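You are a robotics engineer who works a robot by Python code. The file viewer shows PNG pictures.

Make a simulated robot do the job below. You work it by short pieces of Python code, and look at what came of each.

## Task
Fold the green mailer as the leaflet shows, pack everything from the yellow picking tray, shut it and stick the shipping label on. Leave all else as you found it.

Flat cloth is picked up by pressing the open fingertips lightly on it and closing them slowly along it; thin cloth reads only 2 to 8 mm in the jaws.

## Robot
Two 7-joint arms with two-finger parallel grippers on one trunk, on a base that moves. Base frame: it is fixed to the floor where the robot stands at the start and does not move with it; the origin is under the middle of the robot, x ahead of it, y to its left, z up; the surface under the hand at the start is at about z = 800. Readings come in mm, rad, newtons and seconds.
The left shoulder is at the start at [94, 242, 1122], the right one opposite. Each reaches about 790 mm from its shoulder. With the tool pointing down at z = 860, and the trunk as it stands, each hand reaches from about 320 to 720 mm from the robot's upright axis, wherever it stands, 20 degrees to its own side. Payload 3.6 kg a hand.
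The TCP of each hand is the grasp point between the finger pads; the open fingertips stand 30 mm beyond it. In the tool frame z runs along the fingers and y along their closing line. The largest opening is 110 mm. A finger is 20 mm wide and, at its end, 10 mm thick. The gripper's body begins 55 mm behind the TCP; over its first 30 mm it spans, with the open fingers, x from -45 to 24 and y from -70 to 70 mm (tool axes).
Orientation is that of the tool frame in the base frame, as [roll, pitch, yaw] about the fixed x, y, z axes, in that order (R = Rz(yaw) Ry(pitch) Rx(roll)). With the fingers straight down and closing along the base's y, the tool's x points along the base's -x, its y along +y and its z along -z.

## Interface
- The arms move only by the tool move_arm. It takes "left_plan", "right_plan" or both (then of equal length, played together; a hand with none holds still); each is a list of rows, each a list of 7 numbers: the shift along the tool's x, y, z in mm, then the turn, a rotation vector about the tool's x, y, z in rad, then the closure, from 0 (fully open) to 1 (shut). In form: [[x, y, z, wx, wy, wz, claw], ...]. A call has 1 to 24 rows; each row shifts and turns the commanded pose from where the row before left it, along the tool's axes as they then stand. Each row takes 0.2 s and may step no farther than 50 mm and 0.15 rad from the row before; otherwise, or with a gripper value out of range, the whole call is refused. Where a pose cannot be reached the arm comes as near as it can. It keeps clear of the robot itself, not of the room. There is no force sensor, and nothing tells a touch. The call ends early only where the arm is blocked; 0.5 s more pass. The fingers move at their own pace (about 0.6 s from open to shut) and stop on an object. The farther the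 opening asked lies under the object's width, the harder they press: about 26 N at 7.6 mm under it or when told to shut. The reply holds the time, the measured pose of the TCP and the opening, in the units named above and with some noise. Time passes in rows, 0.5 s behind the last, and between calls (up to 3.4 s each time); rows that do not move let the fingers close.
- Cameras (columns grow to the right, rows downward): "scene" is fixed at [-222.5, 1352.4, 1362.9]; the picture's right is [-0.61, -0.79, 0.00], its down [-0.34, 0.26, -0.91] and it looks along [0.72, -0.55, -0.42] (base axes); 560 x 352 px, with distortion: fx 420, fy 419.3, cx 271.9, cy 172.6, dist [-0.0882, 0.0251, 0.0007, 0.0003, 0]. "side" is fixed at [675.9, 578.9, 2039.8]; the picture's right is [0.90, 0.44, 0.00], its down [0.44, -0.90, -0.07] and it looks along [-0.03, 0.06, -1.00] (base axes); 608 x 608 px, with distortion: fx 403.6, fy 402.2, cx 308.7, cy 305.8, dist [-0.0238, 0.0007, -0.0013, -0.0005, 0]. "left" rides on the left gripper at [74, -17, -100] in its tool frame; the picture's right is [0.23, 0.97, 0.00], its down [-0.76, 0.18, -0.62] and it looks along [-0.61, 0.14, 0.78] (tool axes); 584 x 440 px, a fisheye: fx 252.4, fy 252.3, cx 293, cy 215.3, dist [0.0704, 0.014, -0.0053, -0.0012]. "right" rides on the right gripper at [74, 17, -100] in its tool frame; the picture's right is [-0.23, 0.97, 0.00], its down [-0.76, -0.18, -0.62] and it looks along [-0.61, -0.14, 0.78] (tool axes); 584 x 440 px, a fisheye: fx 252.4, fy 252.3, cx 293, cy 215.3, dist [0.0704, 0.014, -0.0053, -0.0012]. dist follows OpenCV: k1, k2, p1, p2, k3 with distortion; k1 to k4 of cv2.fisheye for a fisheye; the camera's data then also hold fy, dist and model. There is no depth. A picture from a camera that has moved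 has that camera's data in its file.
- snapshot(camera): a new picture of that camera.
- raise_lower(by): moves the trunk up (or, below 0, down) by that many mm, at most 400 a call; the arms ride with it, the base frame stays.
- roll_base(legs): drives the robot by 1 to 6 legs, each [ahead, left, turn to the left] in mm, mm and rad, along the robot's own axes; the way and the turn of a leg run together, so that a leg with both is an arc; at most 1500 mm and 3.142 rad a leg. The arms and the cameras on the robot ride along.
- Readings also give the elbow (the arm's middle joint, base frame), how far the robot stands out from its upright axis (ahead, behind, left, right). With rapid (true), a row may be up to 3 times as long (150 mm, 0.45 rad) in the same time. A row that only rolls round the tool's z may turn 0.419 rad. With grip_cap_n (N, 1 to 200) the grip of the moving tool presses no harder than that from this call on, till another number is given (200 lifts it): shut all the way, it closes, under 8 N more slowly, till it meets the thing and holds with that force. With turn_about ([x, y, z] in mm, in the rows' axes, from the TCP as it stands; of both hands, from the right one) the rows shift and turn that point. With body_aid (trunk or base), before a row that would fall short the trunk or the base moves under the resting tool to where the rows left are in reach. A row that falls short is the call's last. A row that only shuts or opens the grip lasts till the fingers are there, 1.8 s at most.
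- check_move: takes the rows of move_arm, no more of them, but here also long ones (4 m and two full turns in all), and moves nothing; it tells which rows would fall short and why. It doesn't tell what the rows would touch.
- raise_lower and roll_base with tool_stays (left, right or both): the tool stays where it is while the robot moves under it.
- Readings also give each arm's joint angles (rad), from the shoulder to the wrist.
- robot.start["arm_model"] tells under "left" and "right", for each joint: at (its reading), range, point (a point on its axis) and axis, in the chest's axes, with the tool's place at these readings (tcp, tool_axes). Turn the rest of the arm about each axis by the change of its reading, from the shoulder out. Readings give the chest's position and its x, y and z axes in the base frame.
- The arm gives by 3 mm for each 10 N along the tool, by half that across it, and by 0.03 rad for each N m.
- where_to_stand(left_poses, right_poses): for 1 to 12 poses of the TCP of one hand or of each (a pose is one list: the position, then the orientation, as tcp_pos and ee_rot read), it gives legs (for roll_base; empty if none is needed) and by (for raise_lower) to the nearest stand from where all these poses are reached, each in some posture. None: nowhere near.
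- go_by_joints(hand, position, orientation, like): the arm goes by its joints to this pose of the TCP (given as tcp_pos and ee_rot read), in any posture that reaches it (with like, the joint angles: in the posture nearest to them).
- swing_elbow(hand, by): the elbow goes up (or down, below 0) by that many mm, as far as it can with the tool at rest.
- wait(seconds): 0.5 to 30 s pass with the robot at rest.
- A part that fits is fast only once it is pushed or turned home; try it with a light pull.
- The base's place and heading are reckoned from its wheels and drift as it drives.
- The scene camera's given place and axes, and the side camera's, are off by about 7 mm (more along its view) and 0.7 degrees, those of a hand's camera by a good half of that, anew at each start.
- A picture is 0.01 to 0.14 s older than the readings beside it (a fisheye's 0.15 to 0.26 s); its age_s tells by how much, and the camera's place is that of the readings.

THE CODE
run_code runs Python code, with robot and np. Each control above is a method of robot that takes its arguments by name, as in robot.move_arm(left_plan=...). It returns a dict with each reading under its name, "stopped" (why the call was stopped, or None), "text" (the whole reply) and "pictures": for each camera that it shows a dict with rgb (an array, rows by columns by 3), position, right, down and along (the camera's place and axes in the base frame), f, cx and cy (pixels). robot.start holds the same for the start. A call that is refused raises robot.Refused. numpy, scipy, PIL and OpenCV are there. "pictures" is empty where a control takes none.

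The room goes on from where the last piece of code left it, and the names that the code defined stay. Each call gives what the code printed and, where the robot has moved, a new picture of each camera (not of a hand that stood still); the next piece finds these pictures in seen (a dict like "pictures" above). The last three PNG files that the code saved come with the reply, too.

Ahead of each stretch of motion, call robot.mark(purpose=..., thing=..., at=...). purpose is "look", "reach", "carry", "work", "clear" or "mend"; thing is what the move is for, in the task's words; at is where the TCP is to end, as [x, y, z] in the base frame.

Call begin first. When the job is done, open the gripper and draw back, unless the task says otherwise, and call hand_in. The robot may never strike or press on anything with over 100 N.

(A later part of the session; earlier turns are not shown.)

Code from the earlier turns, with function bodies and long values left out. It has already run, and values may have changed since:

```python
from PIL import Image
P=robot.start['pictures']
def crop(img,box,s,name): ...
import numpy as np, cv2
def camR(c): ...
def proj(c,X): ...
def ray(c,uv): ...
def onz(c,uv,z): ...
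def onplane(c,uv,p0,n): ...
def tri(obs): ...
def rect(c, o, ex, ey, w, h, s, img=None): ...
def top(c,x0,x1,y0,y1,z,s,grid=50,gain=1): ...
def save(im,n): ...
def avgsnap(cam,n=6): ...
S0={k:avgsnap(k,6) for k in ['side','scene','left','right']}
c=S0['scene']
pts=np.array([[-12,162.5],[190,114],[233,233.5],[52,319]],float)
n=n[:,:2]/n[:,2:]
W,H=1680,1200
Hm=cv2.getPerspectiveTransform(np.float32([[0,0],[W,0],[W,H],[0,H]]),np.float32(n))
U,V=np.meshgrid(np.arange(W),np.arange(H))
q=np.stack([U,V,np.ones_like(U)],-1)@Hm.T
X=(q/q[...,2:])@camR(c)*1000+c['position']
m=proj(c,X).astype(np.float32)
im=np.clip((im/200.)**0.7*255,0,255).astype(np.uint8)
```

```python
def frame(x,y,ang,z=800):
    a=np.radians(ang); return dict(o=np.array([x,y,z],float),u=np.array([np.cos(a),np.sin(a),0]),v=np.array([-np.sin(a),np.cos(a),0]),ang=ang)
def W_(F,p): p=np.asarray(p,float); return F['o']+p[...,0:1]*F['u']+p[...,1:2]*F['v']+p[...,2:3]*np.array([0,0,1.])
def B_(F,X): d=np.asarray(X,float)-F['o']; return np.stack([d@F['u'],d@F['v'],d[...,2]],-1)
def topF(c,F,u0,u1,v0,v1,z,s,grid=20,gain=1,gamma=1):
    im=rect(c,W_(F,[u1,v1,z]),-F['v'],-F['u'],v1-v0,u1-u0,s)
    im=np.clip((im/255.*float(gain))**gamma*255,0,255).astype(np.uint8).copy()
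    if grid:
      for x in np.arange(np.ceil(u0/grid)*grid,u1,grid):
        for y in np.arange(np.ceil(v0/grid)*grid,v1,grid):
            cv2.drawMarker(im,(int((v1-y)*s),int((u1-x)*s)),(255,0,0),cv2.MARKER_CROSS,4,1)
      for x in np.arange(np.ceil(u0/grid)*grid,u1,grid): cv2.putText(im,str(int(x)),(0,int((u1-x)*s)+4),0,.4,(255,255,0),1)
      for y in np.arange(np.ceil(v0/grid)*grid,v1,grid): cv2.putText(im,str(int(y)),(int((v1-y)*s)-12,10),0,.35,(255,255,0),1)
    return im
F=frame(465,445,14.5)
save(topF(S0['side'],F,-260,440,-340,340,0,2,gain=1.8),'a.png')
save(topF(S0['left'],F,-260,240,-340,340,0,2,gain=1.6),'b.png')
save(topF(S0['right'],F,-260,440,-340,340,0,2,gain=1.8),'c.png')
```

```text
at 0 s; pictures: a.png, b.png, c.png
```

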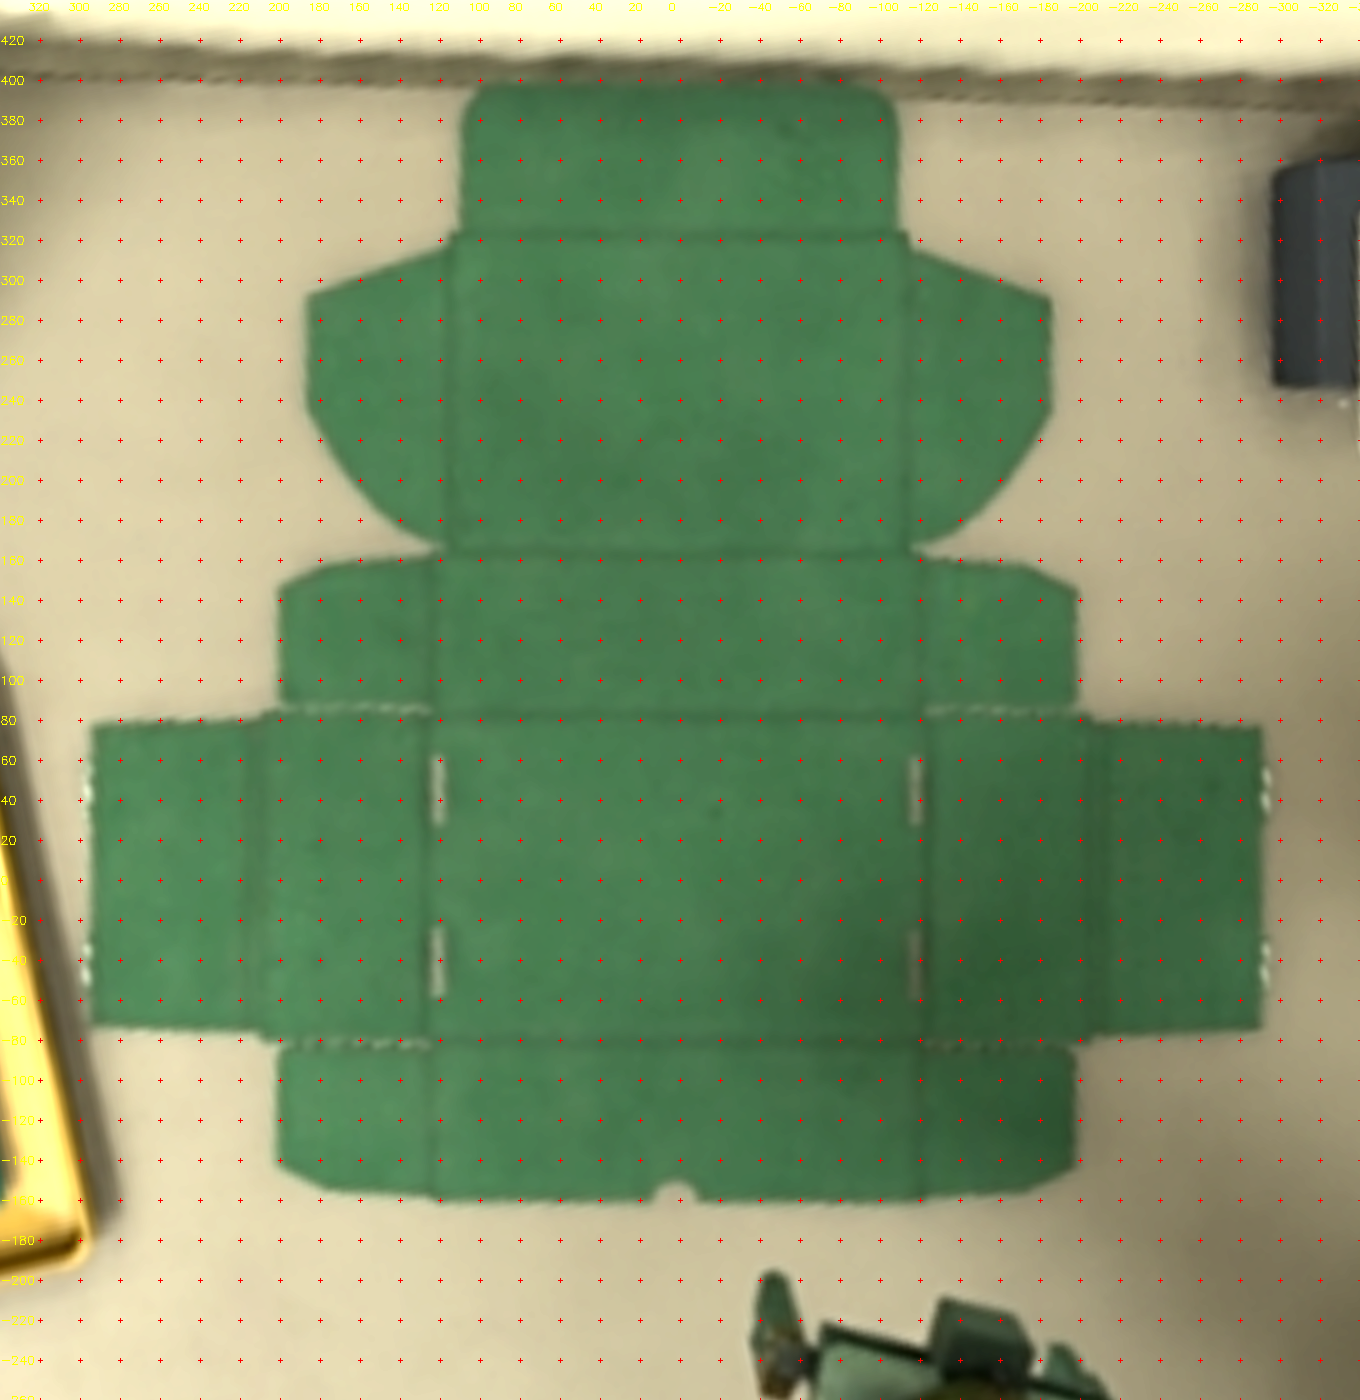

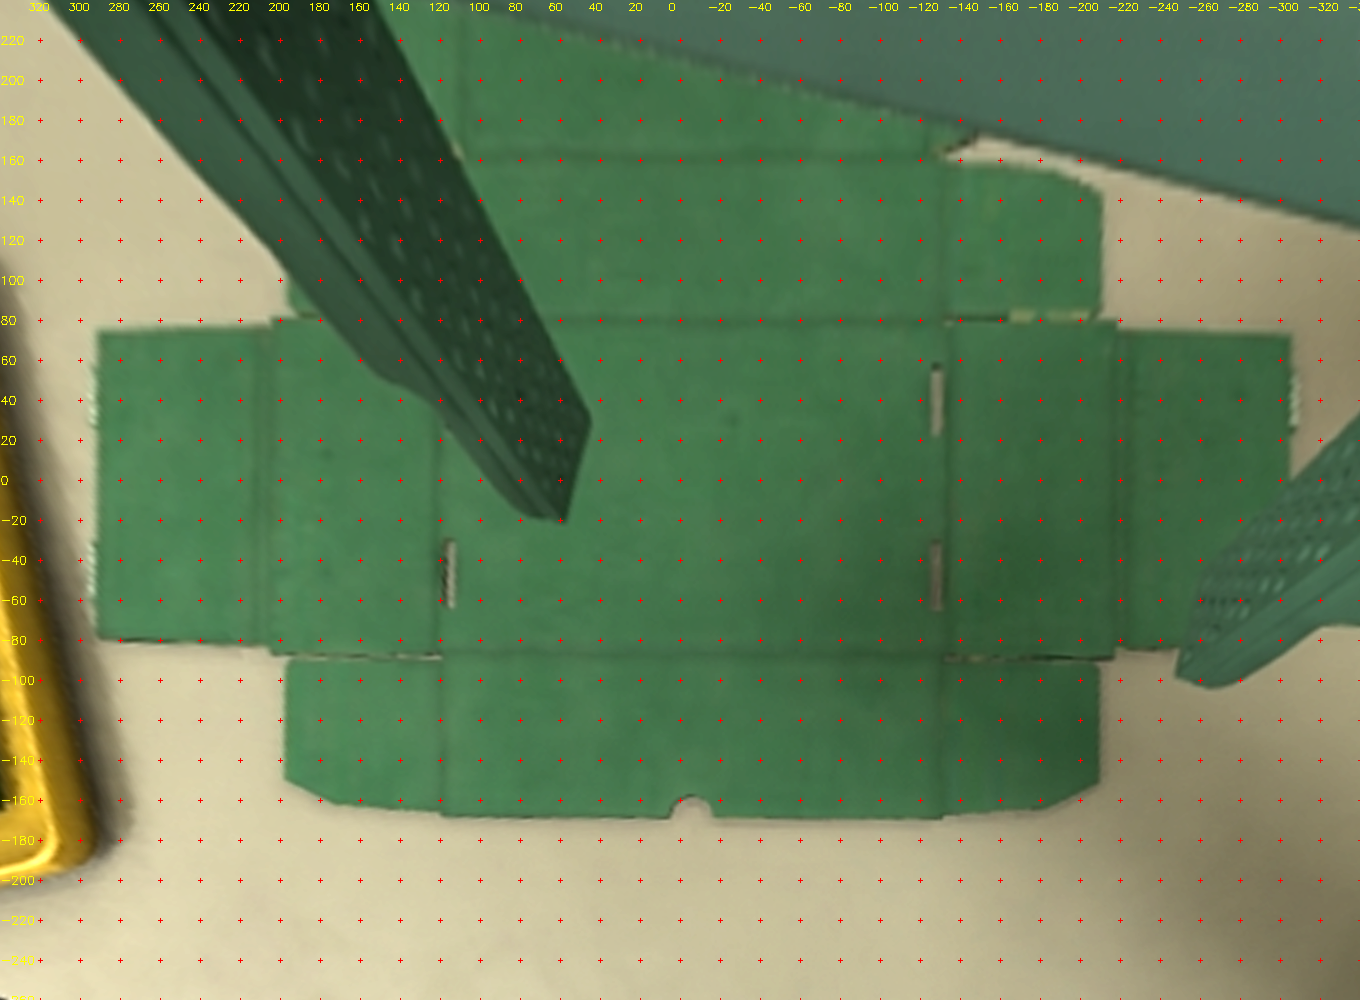

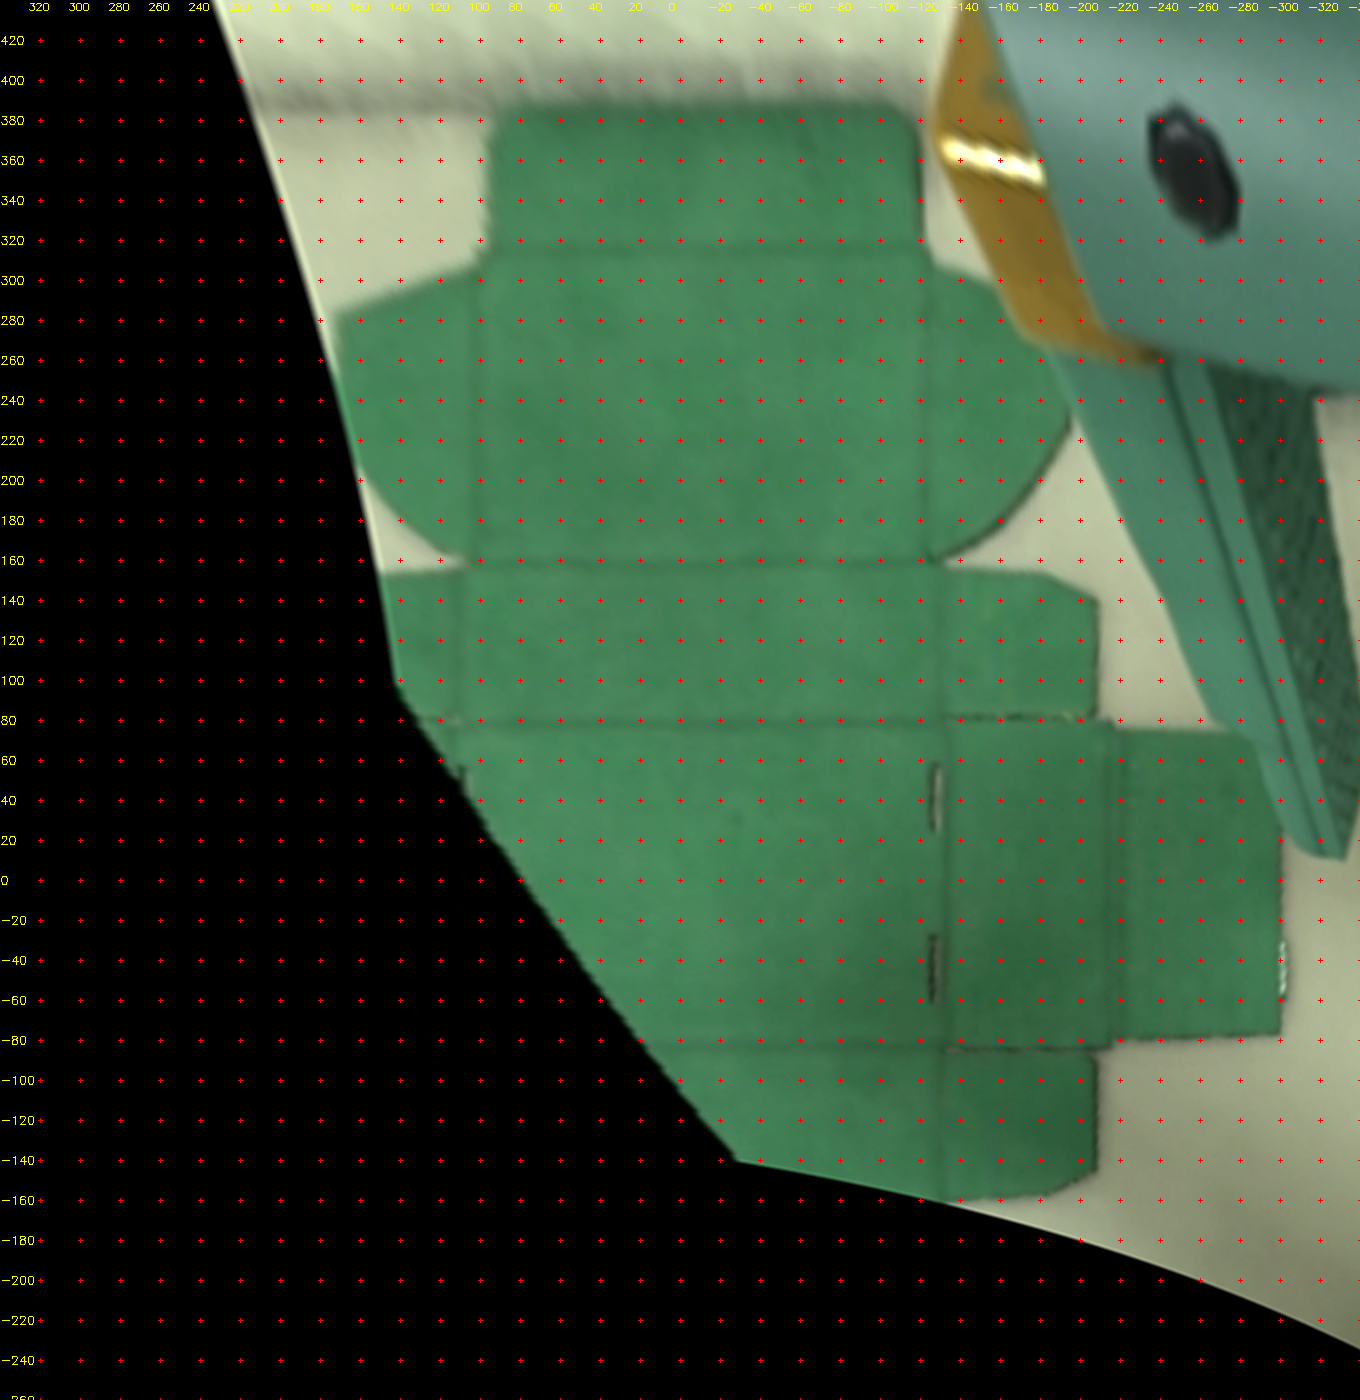

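```python
save(topF(S0['scene'],F,-260,460,-360,340,0,2,gain=1.8),'a.png')
S0['left']=avgsnap('left',12); S0['right']=avgsnap('right',12)
im=np.clip(S0['right']['rgb']*1.7,0,255).astype(np.uint8)
crop(im,(370,0,584,250),6,'b.png')
im=np.clip(S0['left']['rgb']*1.7,0,255).astype(np.uint8)
crop(im,(380,70,530,240),8,'c.png')
```

```text
at 0 s; pictures: a.png, b.png, c.png
```

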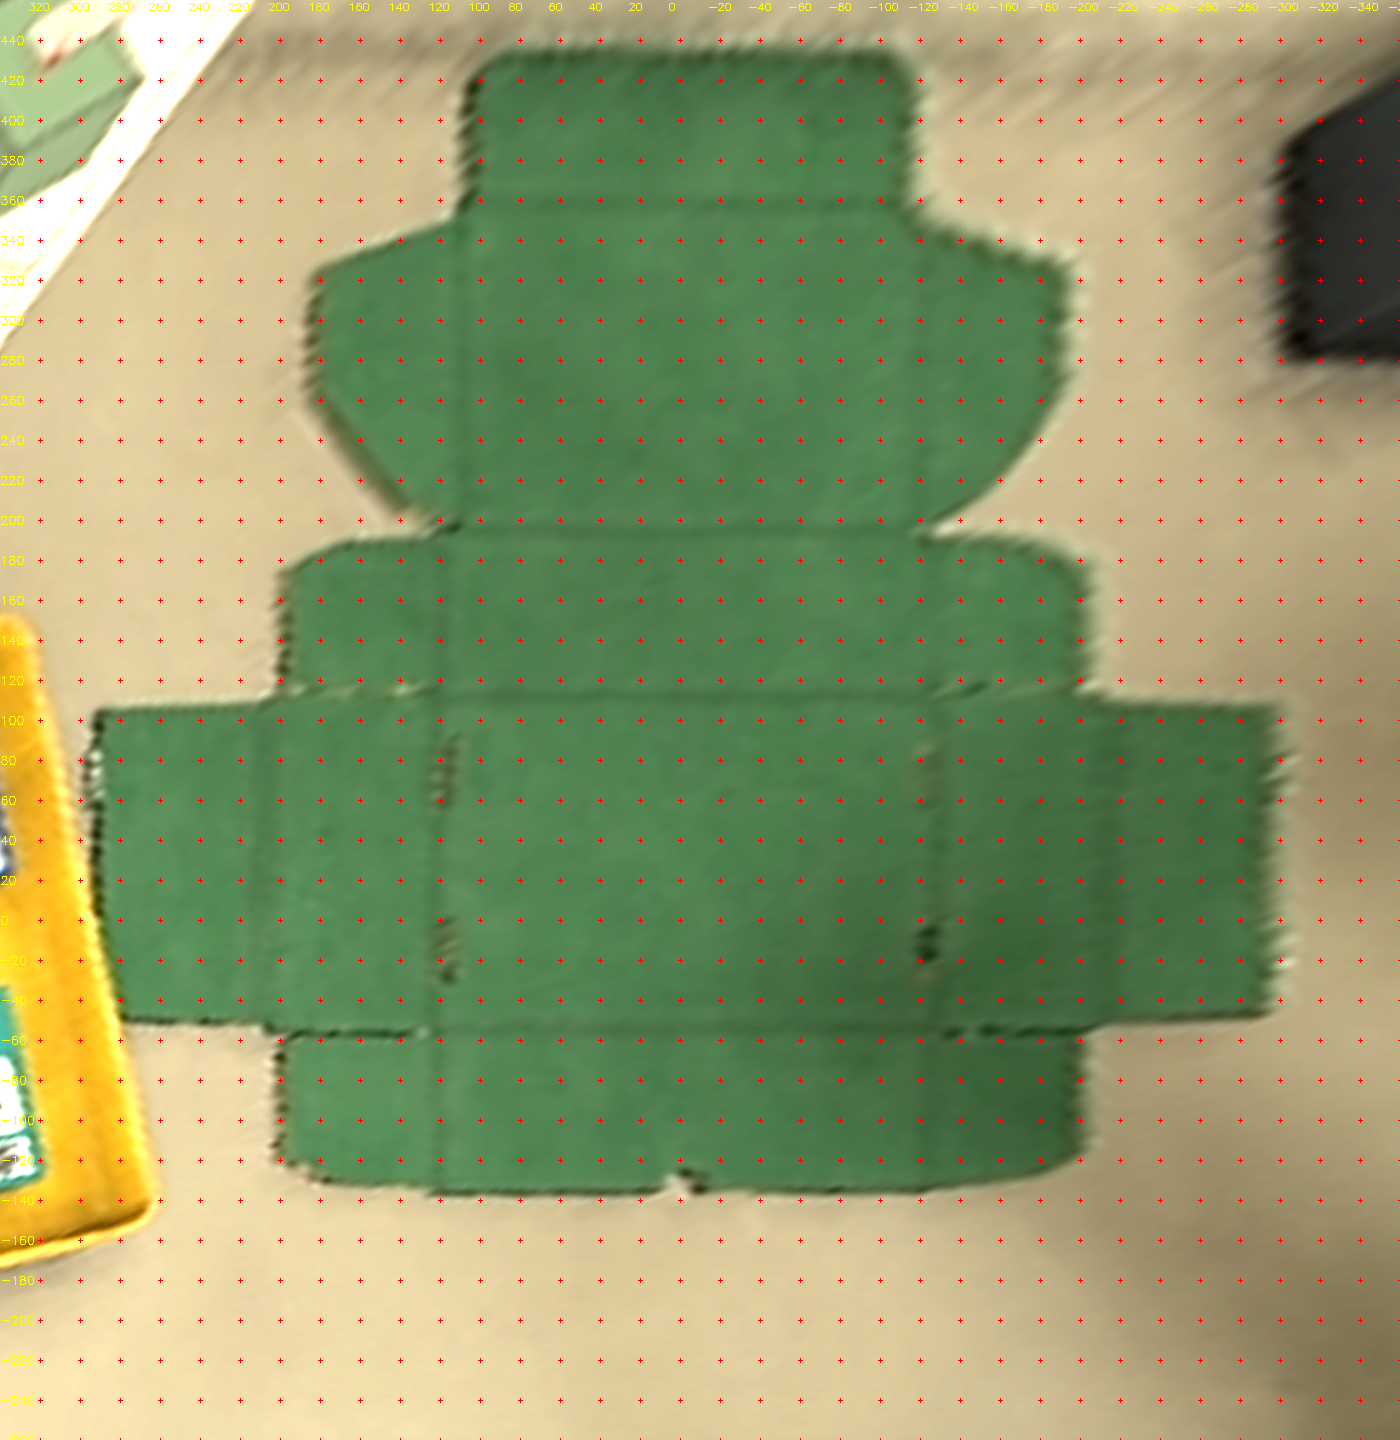

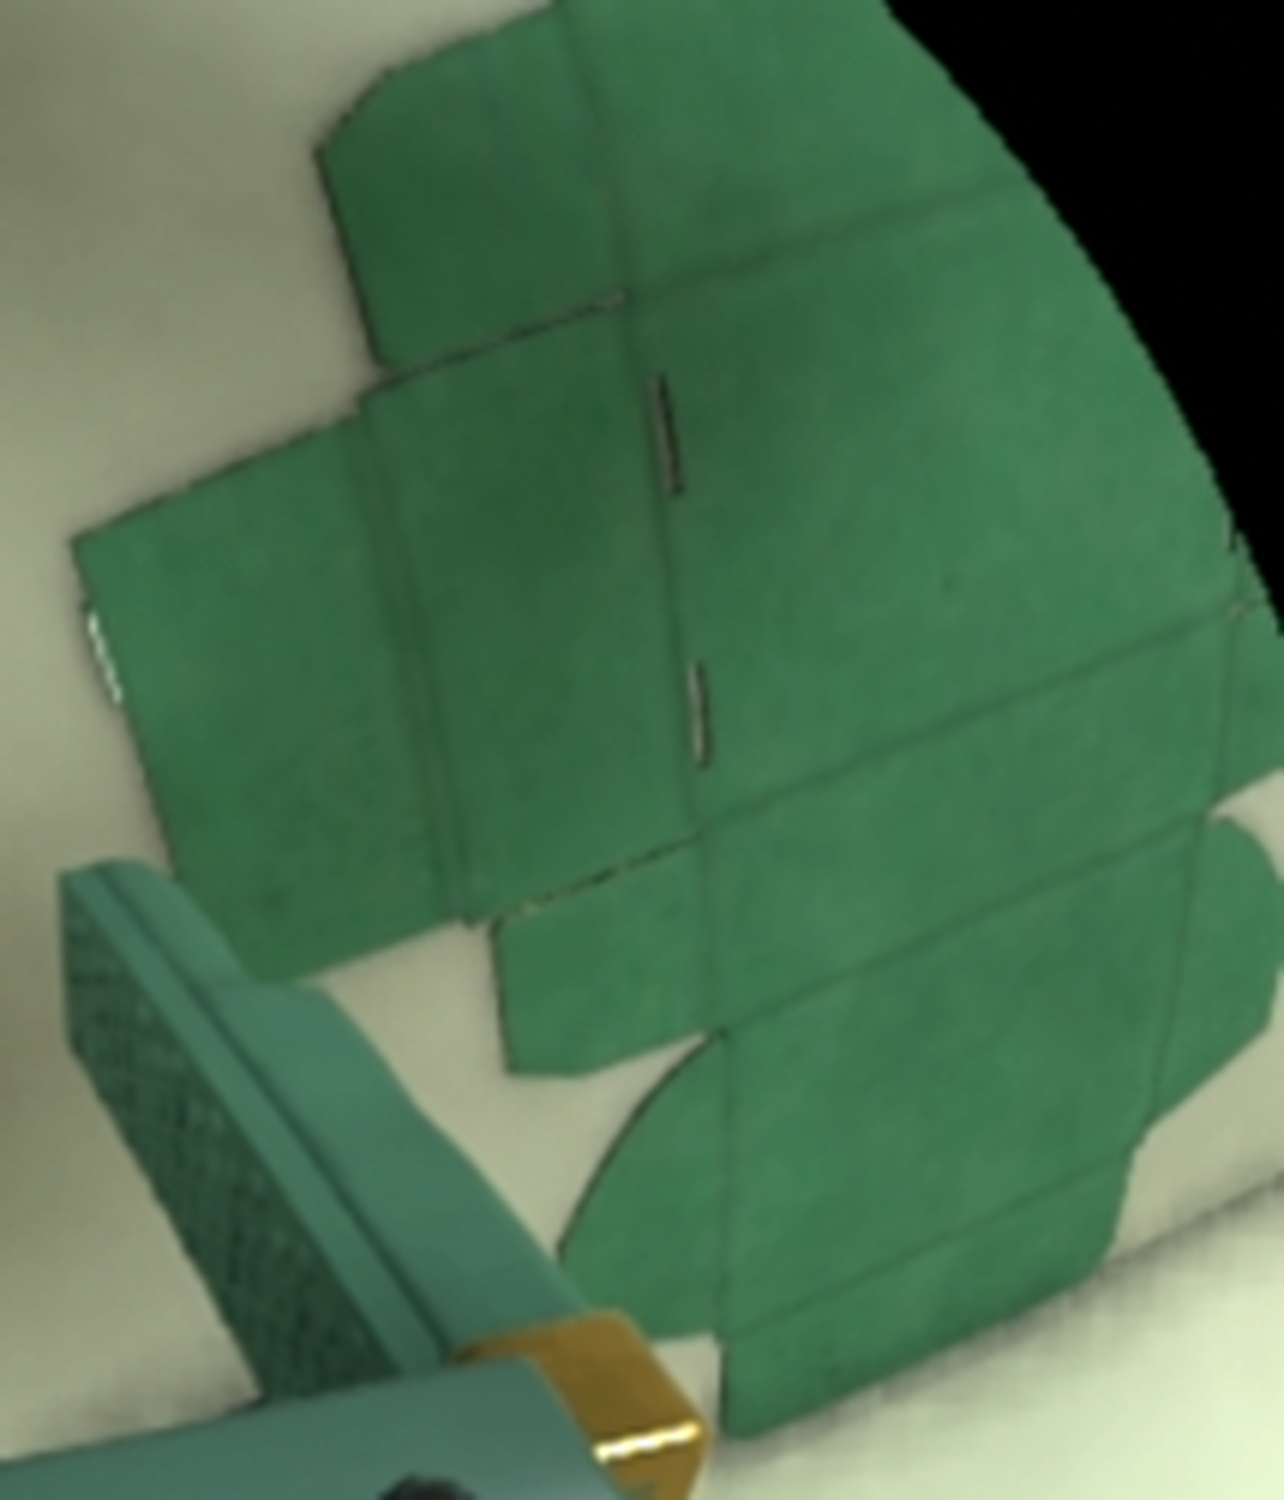

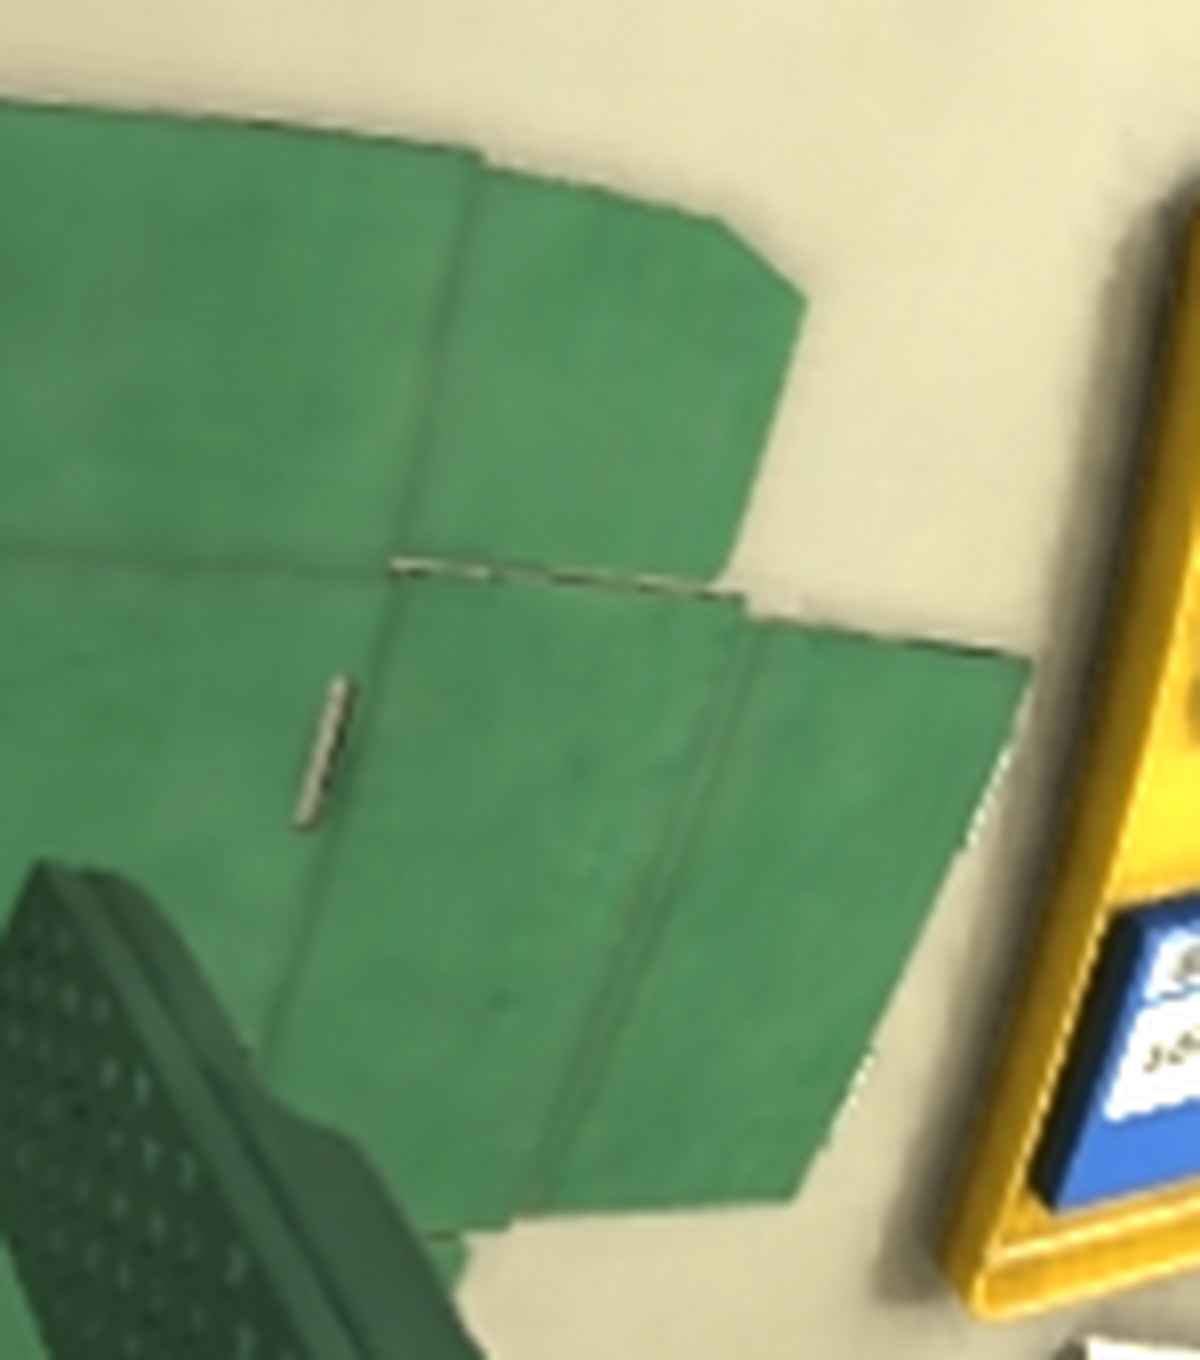

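```python
im=np.clip((S0['scene']['rgb']/255.)**0.7*300,0,255).astype(np.uint8)
crop(im,(390,0,560,352),4,'a.png')
im=np.clip((S0['side']['rgb']/255.)**0.7*300,0,255).astype(np.uint8)
crop(im,(0,220,190,608),4,'b.png')
save(topF(S0['side'],F,-360,440,180,960,0,1.6,grid=50,gain=1.3),'c.png')
```

```text
at 0 s; pictures: a.png, b.png, c.png
```

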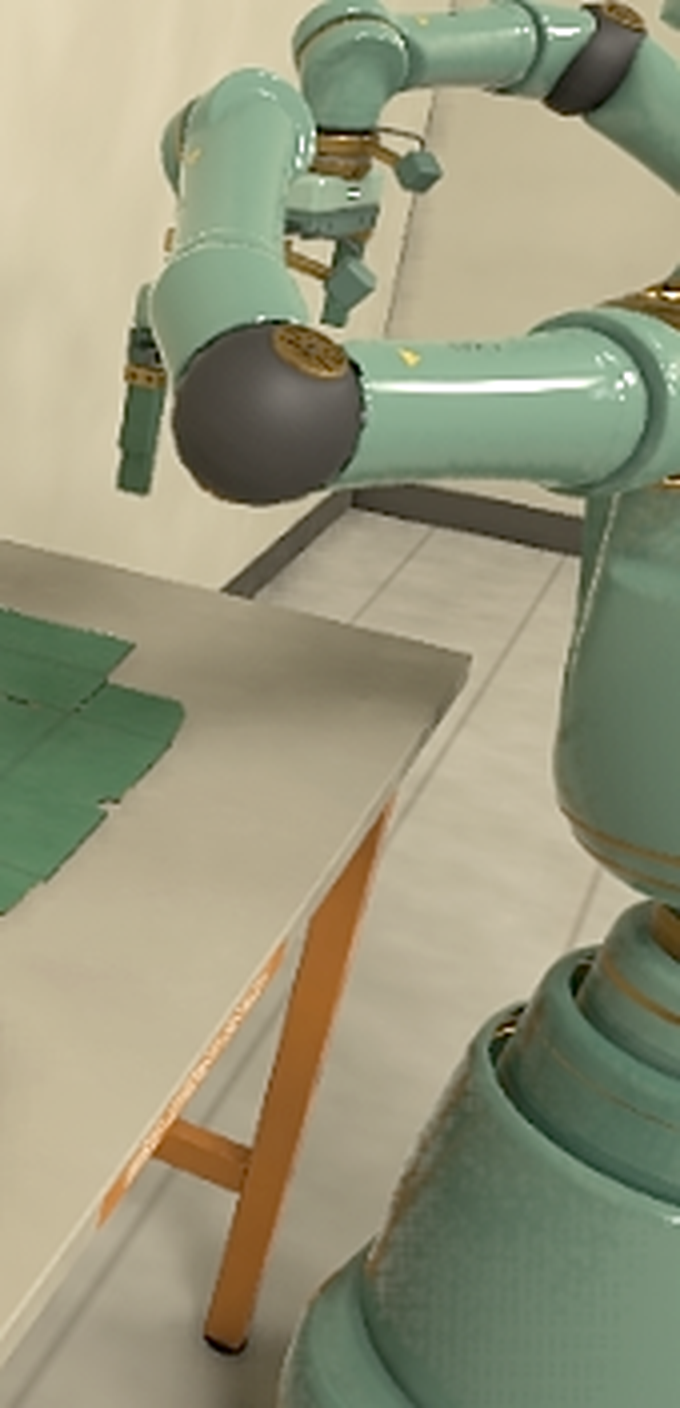

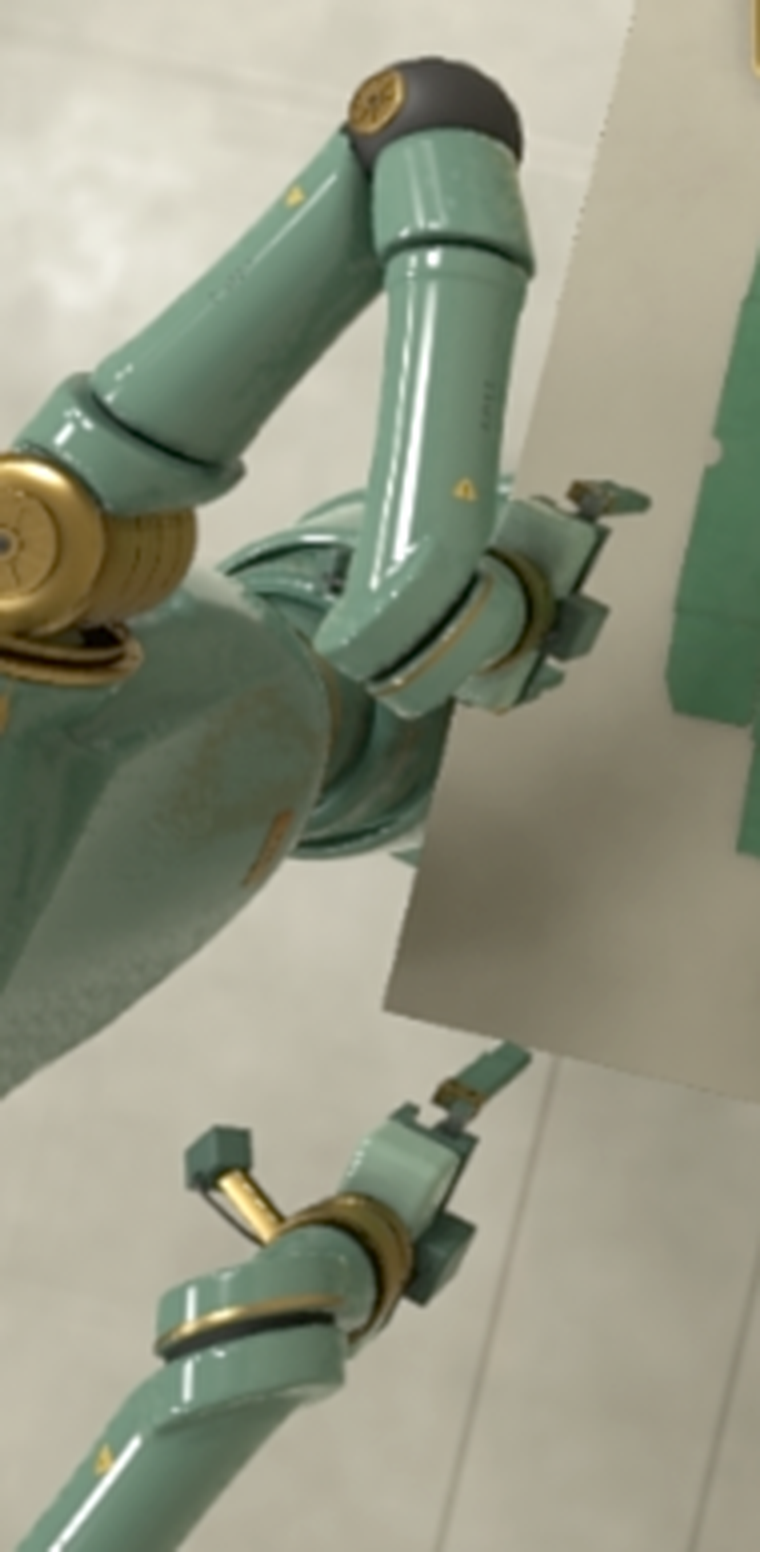

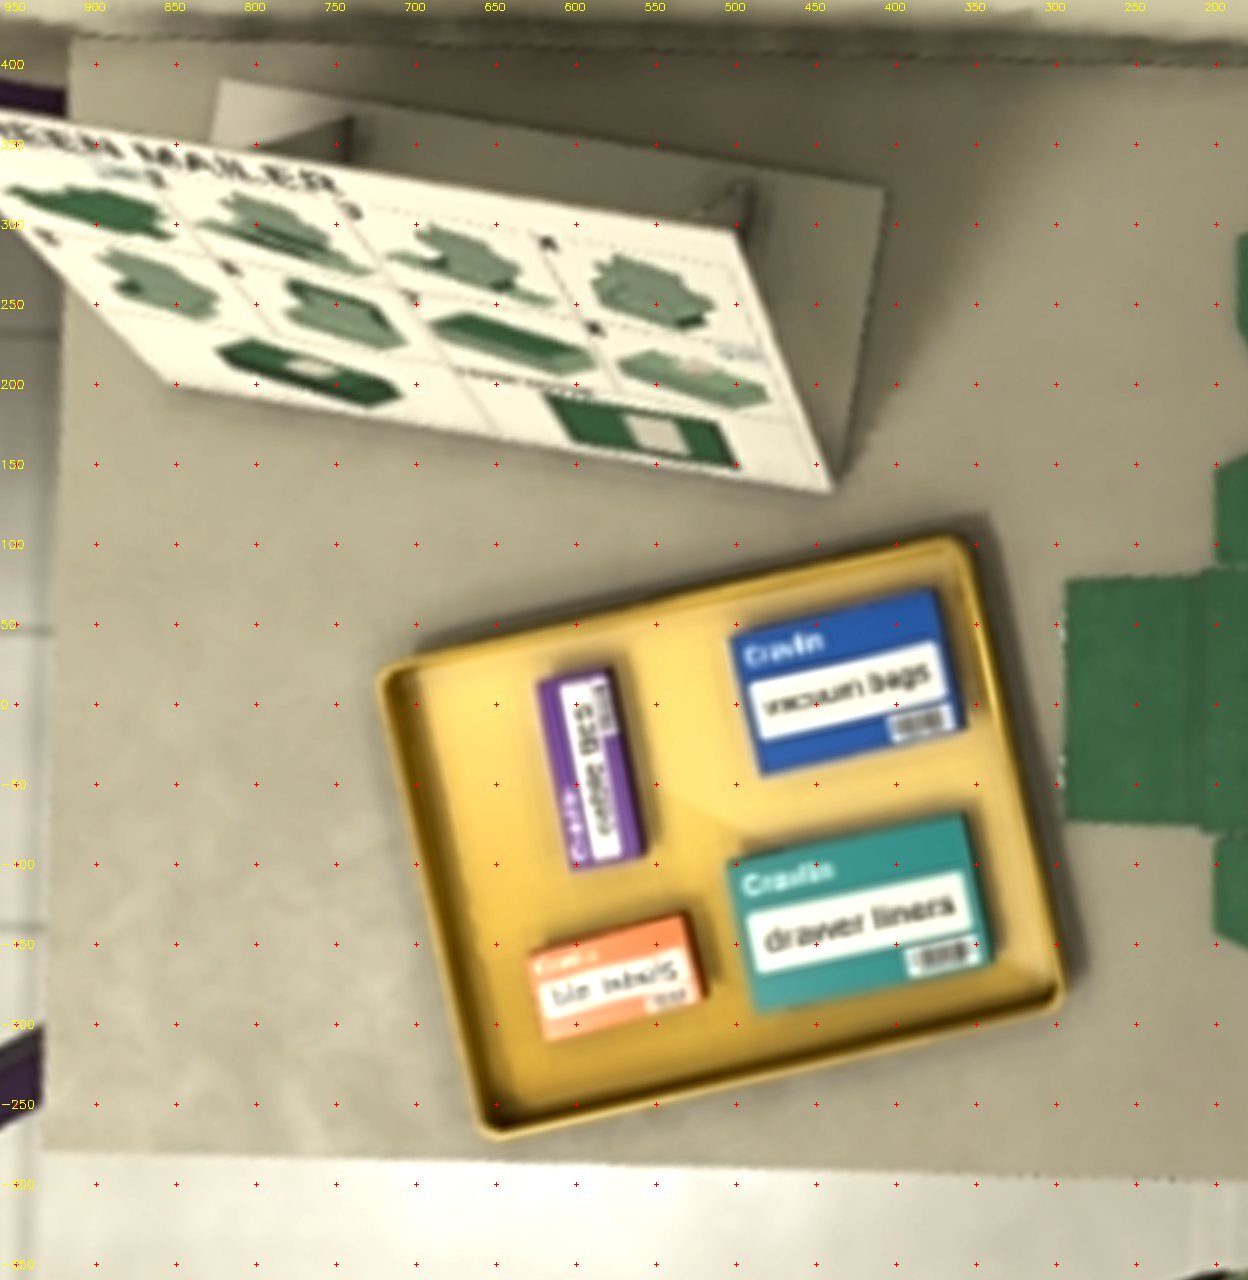

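```python
src = r'''
import numpy as np
from scipy.spatial.transform import Rotation as Rot
def rodr(a,t):
    K=np.array([[0,-a[2],a[1]],[a[2],0,-a[0]],[-a[1],a[0],0]]); return np.eye(3)+np.sin(t)*K+(1-np.cos(t))*K@K
def rv(R): return Rot.from_matrix(R).as_rotvec()
class Arm:
    def __init__(s,m):
        s.q0=np.array(m['at']); s.lim=np.array(m['range']); s.P=np.array(m['point']); A=np.array(m['axis']); s.A=A/np.linalg.norm(A,axis=1,keepdims=True)
        s.tcp=np.array(m['tcp']); U,_,Vt=np.linalg.svd(np.array(m['tool_axes']).T); s.R=U@Vt
    def fk(s,q,ch):
        R=ch[1].copy(); t=ch[0].copy(); P=[];A=[]
        for i in range(7):
            p=R@s.P[i]+t; a=R@s.A[i]; P.append(p); A.append(a)
            M=rodr(a,q[i]-s.q0[i]); R=M@R; t=M@(t-p)+p
        return R@s.tcp+t,R@s.R,np.array(P),np.array(A)
    def ik(s,p,R,q,ch,it=60,center=0.0):
        q=np.array(q,float); mid=s.lim.mean(1); half=(s.lim[:,1]-s.lim[:,0])/2
        for k in range(it):
            x,Rx,P,A=s.fk(q,ch); e=np.r_[(p-x)/300,rv(R@Rx.T)]
            if np.abs(e).max()<3e-4 and (center==0 or k>3): break
            J=np.r_[np.cross(A,x-P).T/300,A.T]
            z=(q-mid)/half; g=-center*np.sign(z)*np.abs(z)**7
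            w=np.ones(7)
            for _ in range(3):
                Jw=J*w; Ji=Jw.T@np.linalg.inv(Jw@J.T+1e-4*np.eye(6))
                dq=Ji@e+(np.eye(7)-Ji@J)@(g*w)*(k<4)
                b=((q+dq>s.lim[:,1])&(dq>0)|(q+dq<s.lim[:,0])&(dq<0))&(np.minimum(q-s.lim[:,0],s.lim[:,1]-q)<1e-3)&(w>0)
                if not b.any(): break
                w[b]=0
            m=np.abs(dq).max()
            if m>.3: dq*=.3/m
            q=np.clip(q+dq,s.lim[:,0],s.lim[:,1])
        x,Rx,P,A=s.fk(q,ch)
        return q,np.linalg.norm(p-x),np.linalg.norm(rv(R@Rx.T)),P
'''
exec(src)
ARM={h:Arm(robot.start['arm_model'][h]) for h in ['left','right']}
def chest(r): return (np.array(r['chest position'],float),np.array(r['chest axes']).T)
last=robot.start
for h in ARM:
    x,R,P,A=ARM[h].fk(np.array(last[h+'_joint angles']),chest(last)); print(x,Rot.from_matrix(R).as_euler('xyz'),P)
r=robot.check_move(left_plan=[[0,0,100,0,0,0,0],[-200,0,0,0,0,0,0]]); print(r['text']); print(r.keys())
r=robot.where_to_stand(left_poses=[[465,445,830,3.14,0,3.39]],right_poses=[[600,300,830,3.14,0,3.39]]); print(r['text'])
```

```text
[ 346.8  324.7 1048.7] [3.1 0.  3.1] [[  94.4  173.5 1123. ]
 [  94.4  241.5 1122.9]
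 [ 114.2  333.  1122.1]
 [ 185.6  541.1 1133.5]
 [ 252.1  483.3 1173.3]
 [ 346.4  324.6 1238.7]
 [ 346.5  324.6 1183.7]]
[ 444.     2.8 1086.2] [ 3.1 -0.   3.1] [[  94.4 -173.9 1122.9]
 [  94.5 -241.9 1122.9]
 [ 173.9 -260.7 1168.8]
 [ 366.3 -276.2 1275.1]
 [ 408.2 -189.7 1285.1]
 [ 444.     2.7 1276.2]
 [ 444.1    2.7 1221.2]]
every row is in reach
dict_keys(['stopped', 'text', 'every row is in reach', 'pictures'])
legs: [[75.0, 225.0, 0.0], [0.0, 0.0, 0.262]]
by: 0.0
at 0 s; pictures: scene, side
```

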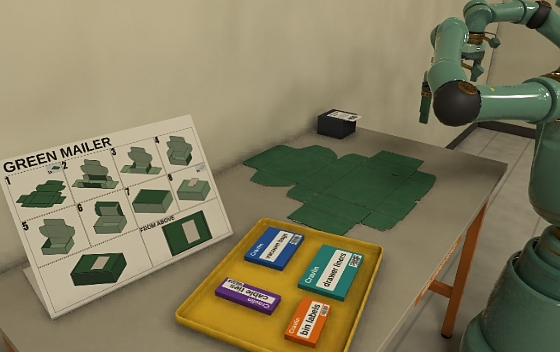

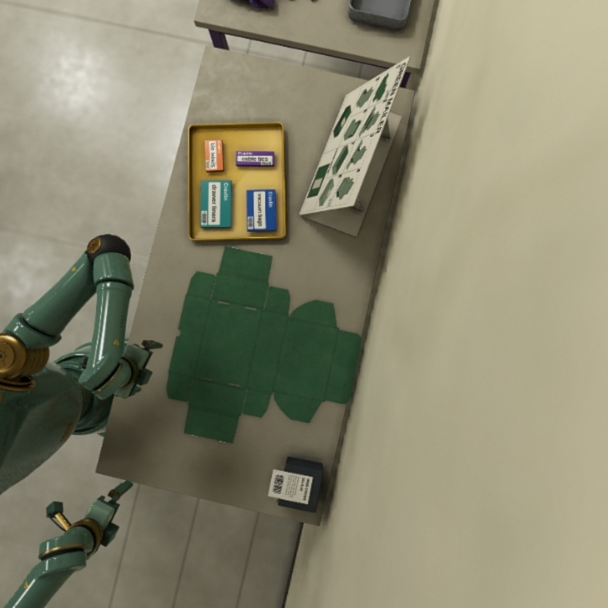

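```python
def pose(r,h): return np.array(r[h+'_tcp_pos'],float),Rot.from_euler('xyz',r[h+'_ee_rot']).as_matrix()
def drawlines(c,segs,box,s,gain=1.6,col=(255,0,0)):
    im=np.clip(c['rgb']*float(gain),0,255).astype(np.uint8)
    im=np.array(Image.fromarray(im).crop(box).resize((int((box[2]-box[0])*s),int((box[3]-box[1])*s)),Image.BICUBIC))
    for a,b in segs:
        q=proj(c,np.linspace(a,b,12))
        if (q<-5000).any(): continue
        q=((q+.5-np.array(box[:2]))*s-.5)
        cv2.polylines(im,[(q*16).astype(np.int32)],False,col,1,cv2.LINE_AA,4)
    return im
def fingersegs(p,R,g):
    S=[]
    for sg in (1,-1):
        pts=[[10,g/2,-55],[10,g/2,30],[-10,g/2,30],[-10,g/2,-55]]
        for a,b in zip(pts[:-1],pts[1:]): S.append((a*np.array([1,sg,1]),b*np.array([1,sg,1])))
        S.append((np.array([10,sg*g/2,30]),np.array([10,sg*(g/2+10),30]))); S.append((np.array([10,sg*(g/2+10),0]),np.array([10,sg*(g/2+10),30])))
    return [(p+R@a,p+R@b) for a,b in S]
ims=[]
for h in ['left','right']:
    p,R=pose(last,h); c=S0[h]
    print(h,R.T@(c['position']-p),np.round(camR(c)@R,4).tolist())
    save(drawlines(c,fingersegs(p,R,110),(30,120,510,330),3.2),h+'.png')
```

```text
left [ 73.4 -16.6 -98.1] [[0.2266, 0.974, 0.0011], [-0.7614, 0.1779, -0.6233], [-0.6073, 0.1404, 0.7819]]
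right [  73.1   18.4 -101.2] [[-0.2262, 0.974, 0.0004], [-0.7619, -0.1767, -0.6231], [-0.607, -0.1413, 0.7821]]
at 0 s; pictures: left.png, right.png
```

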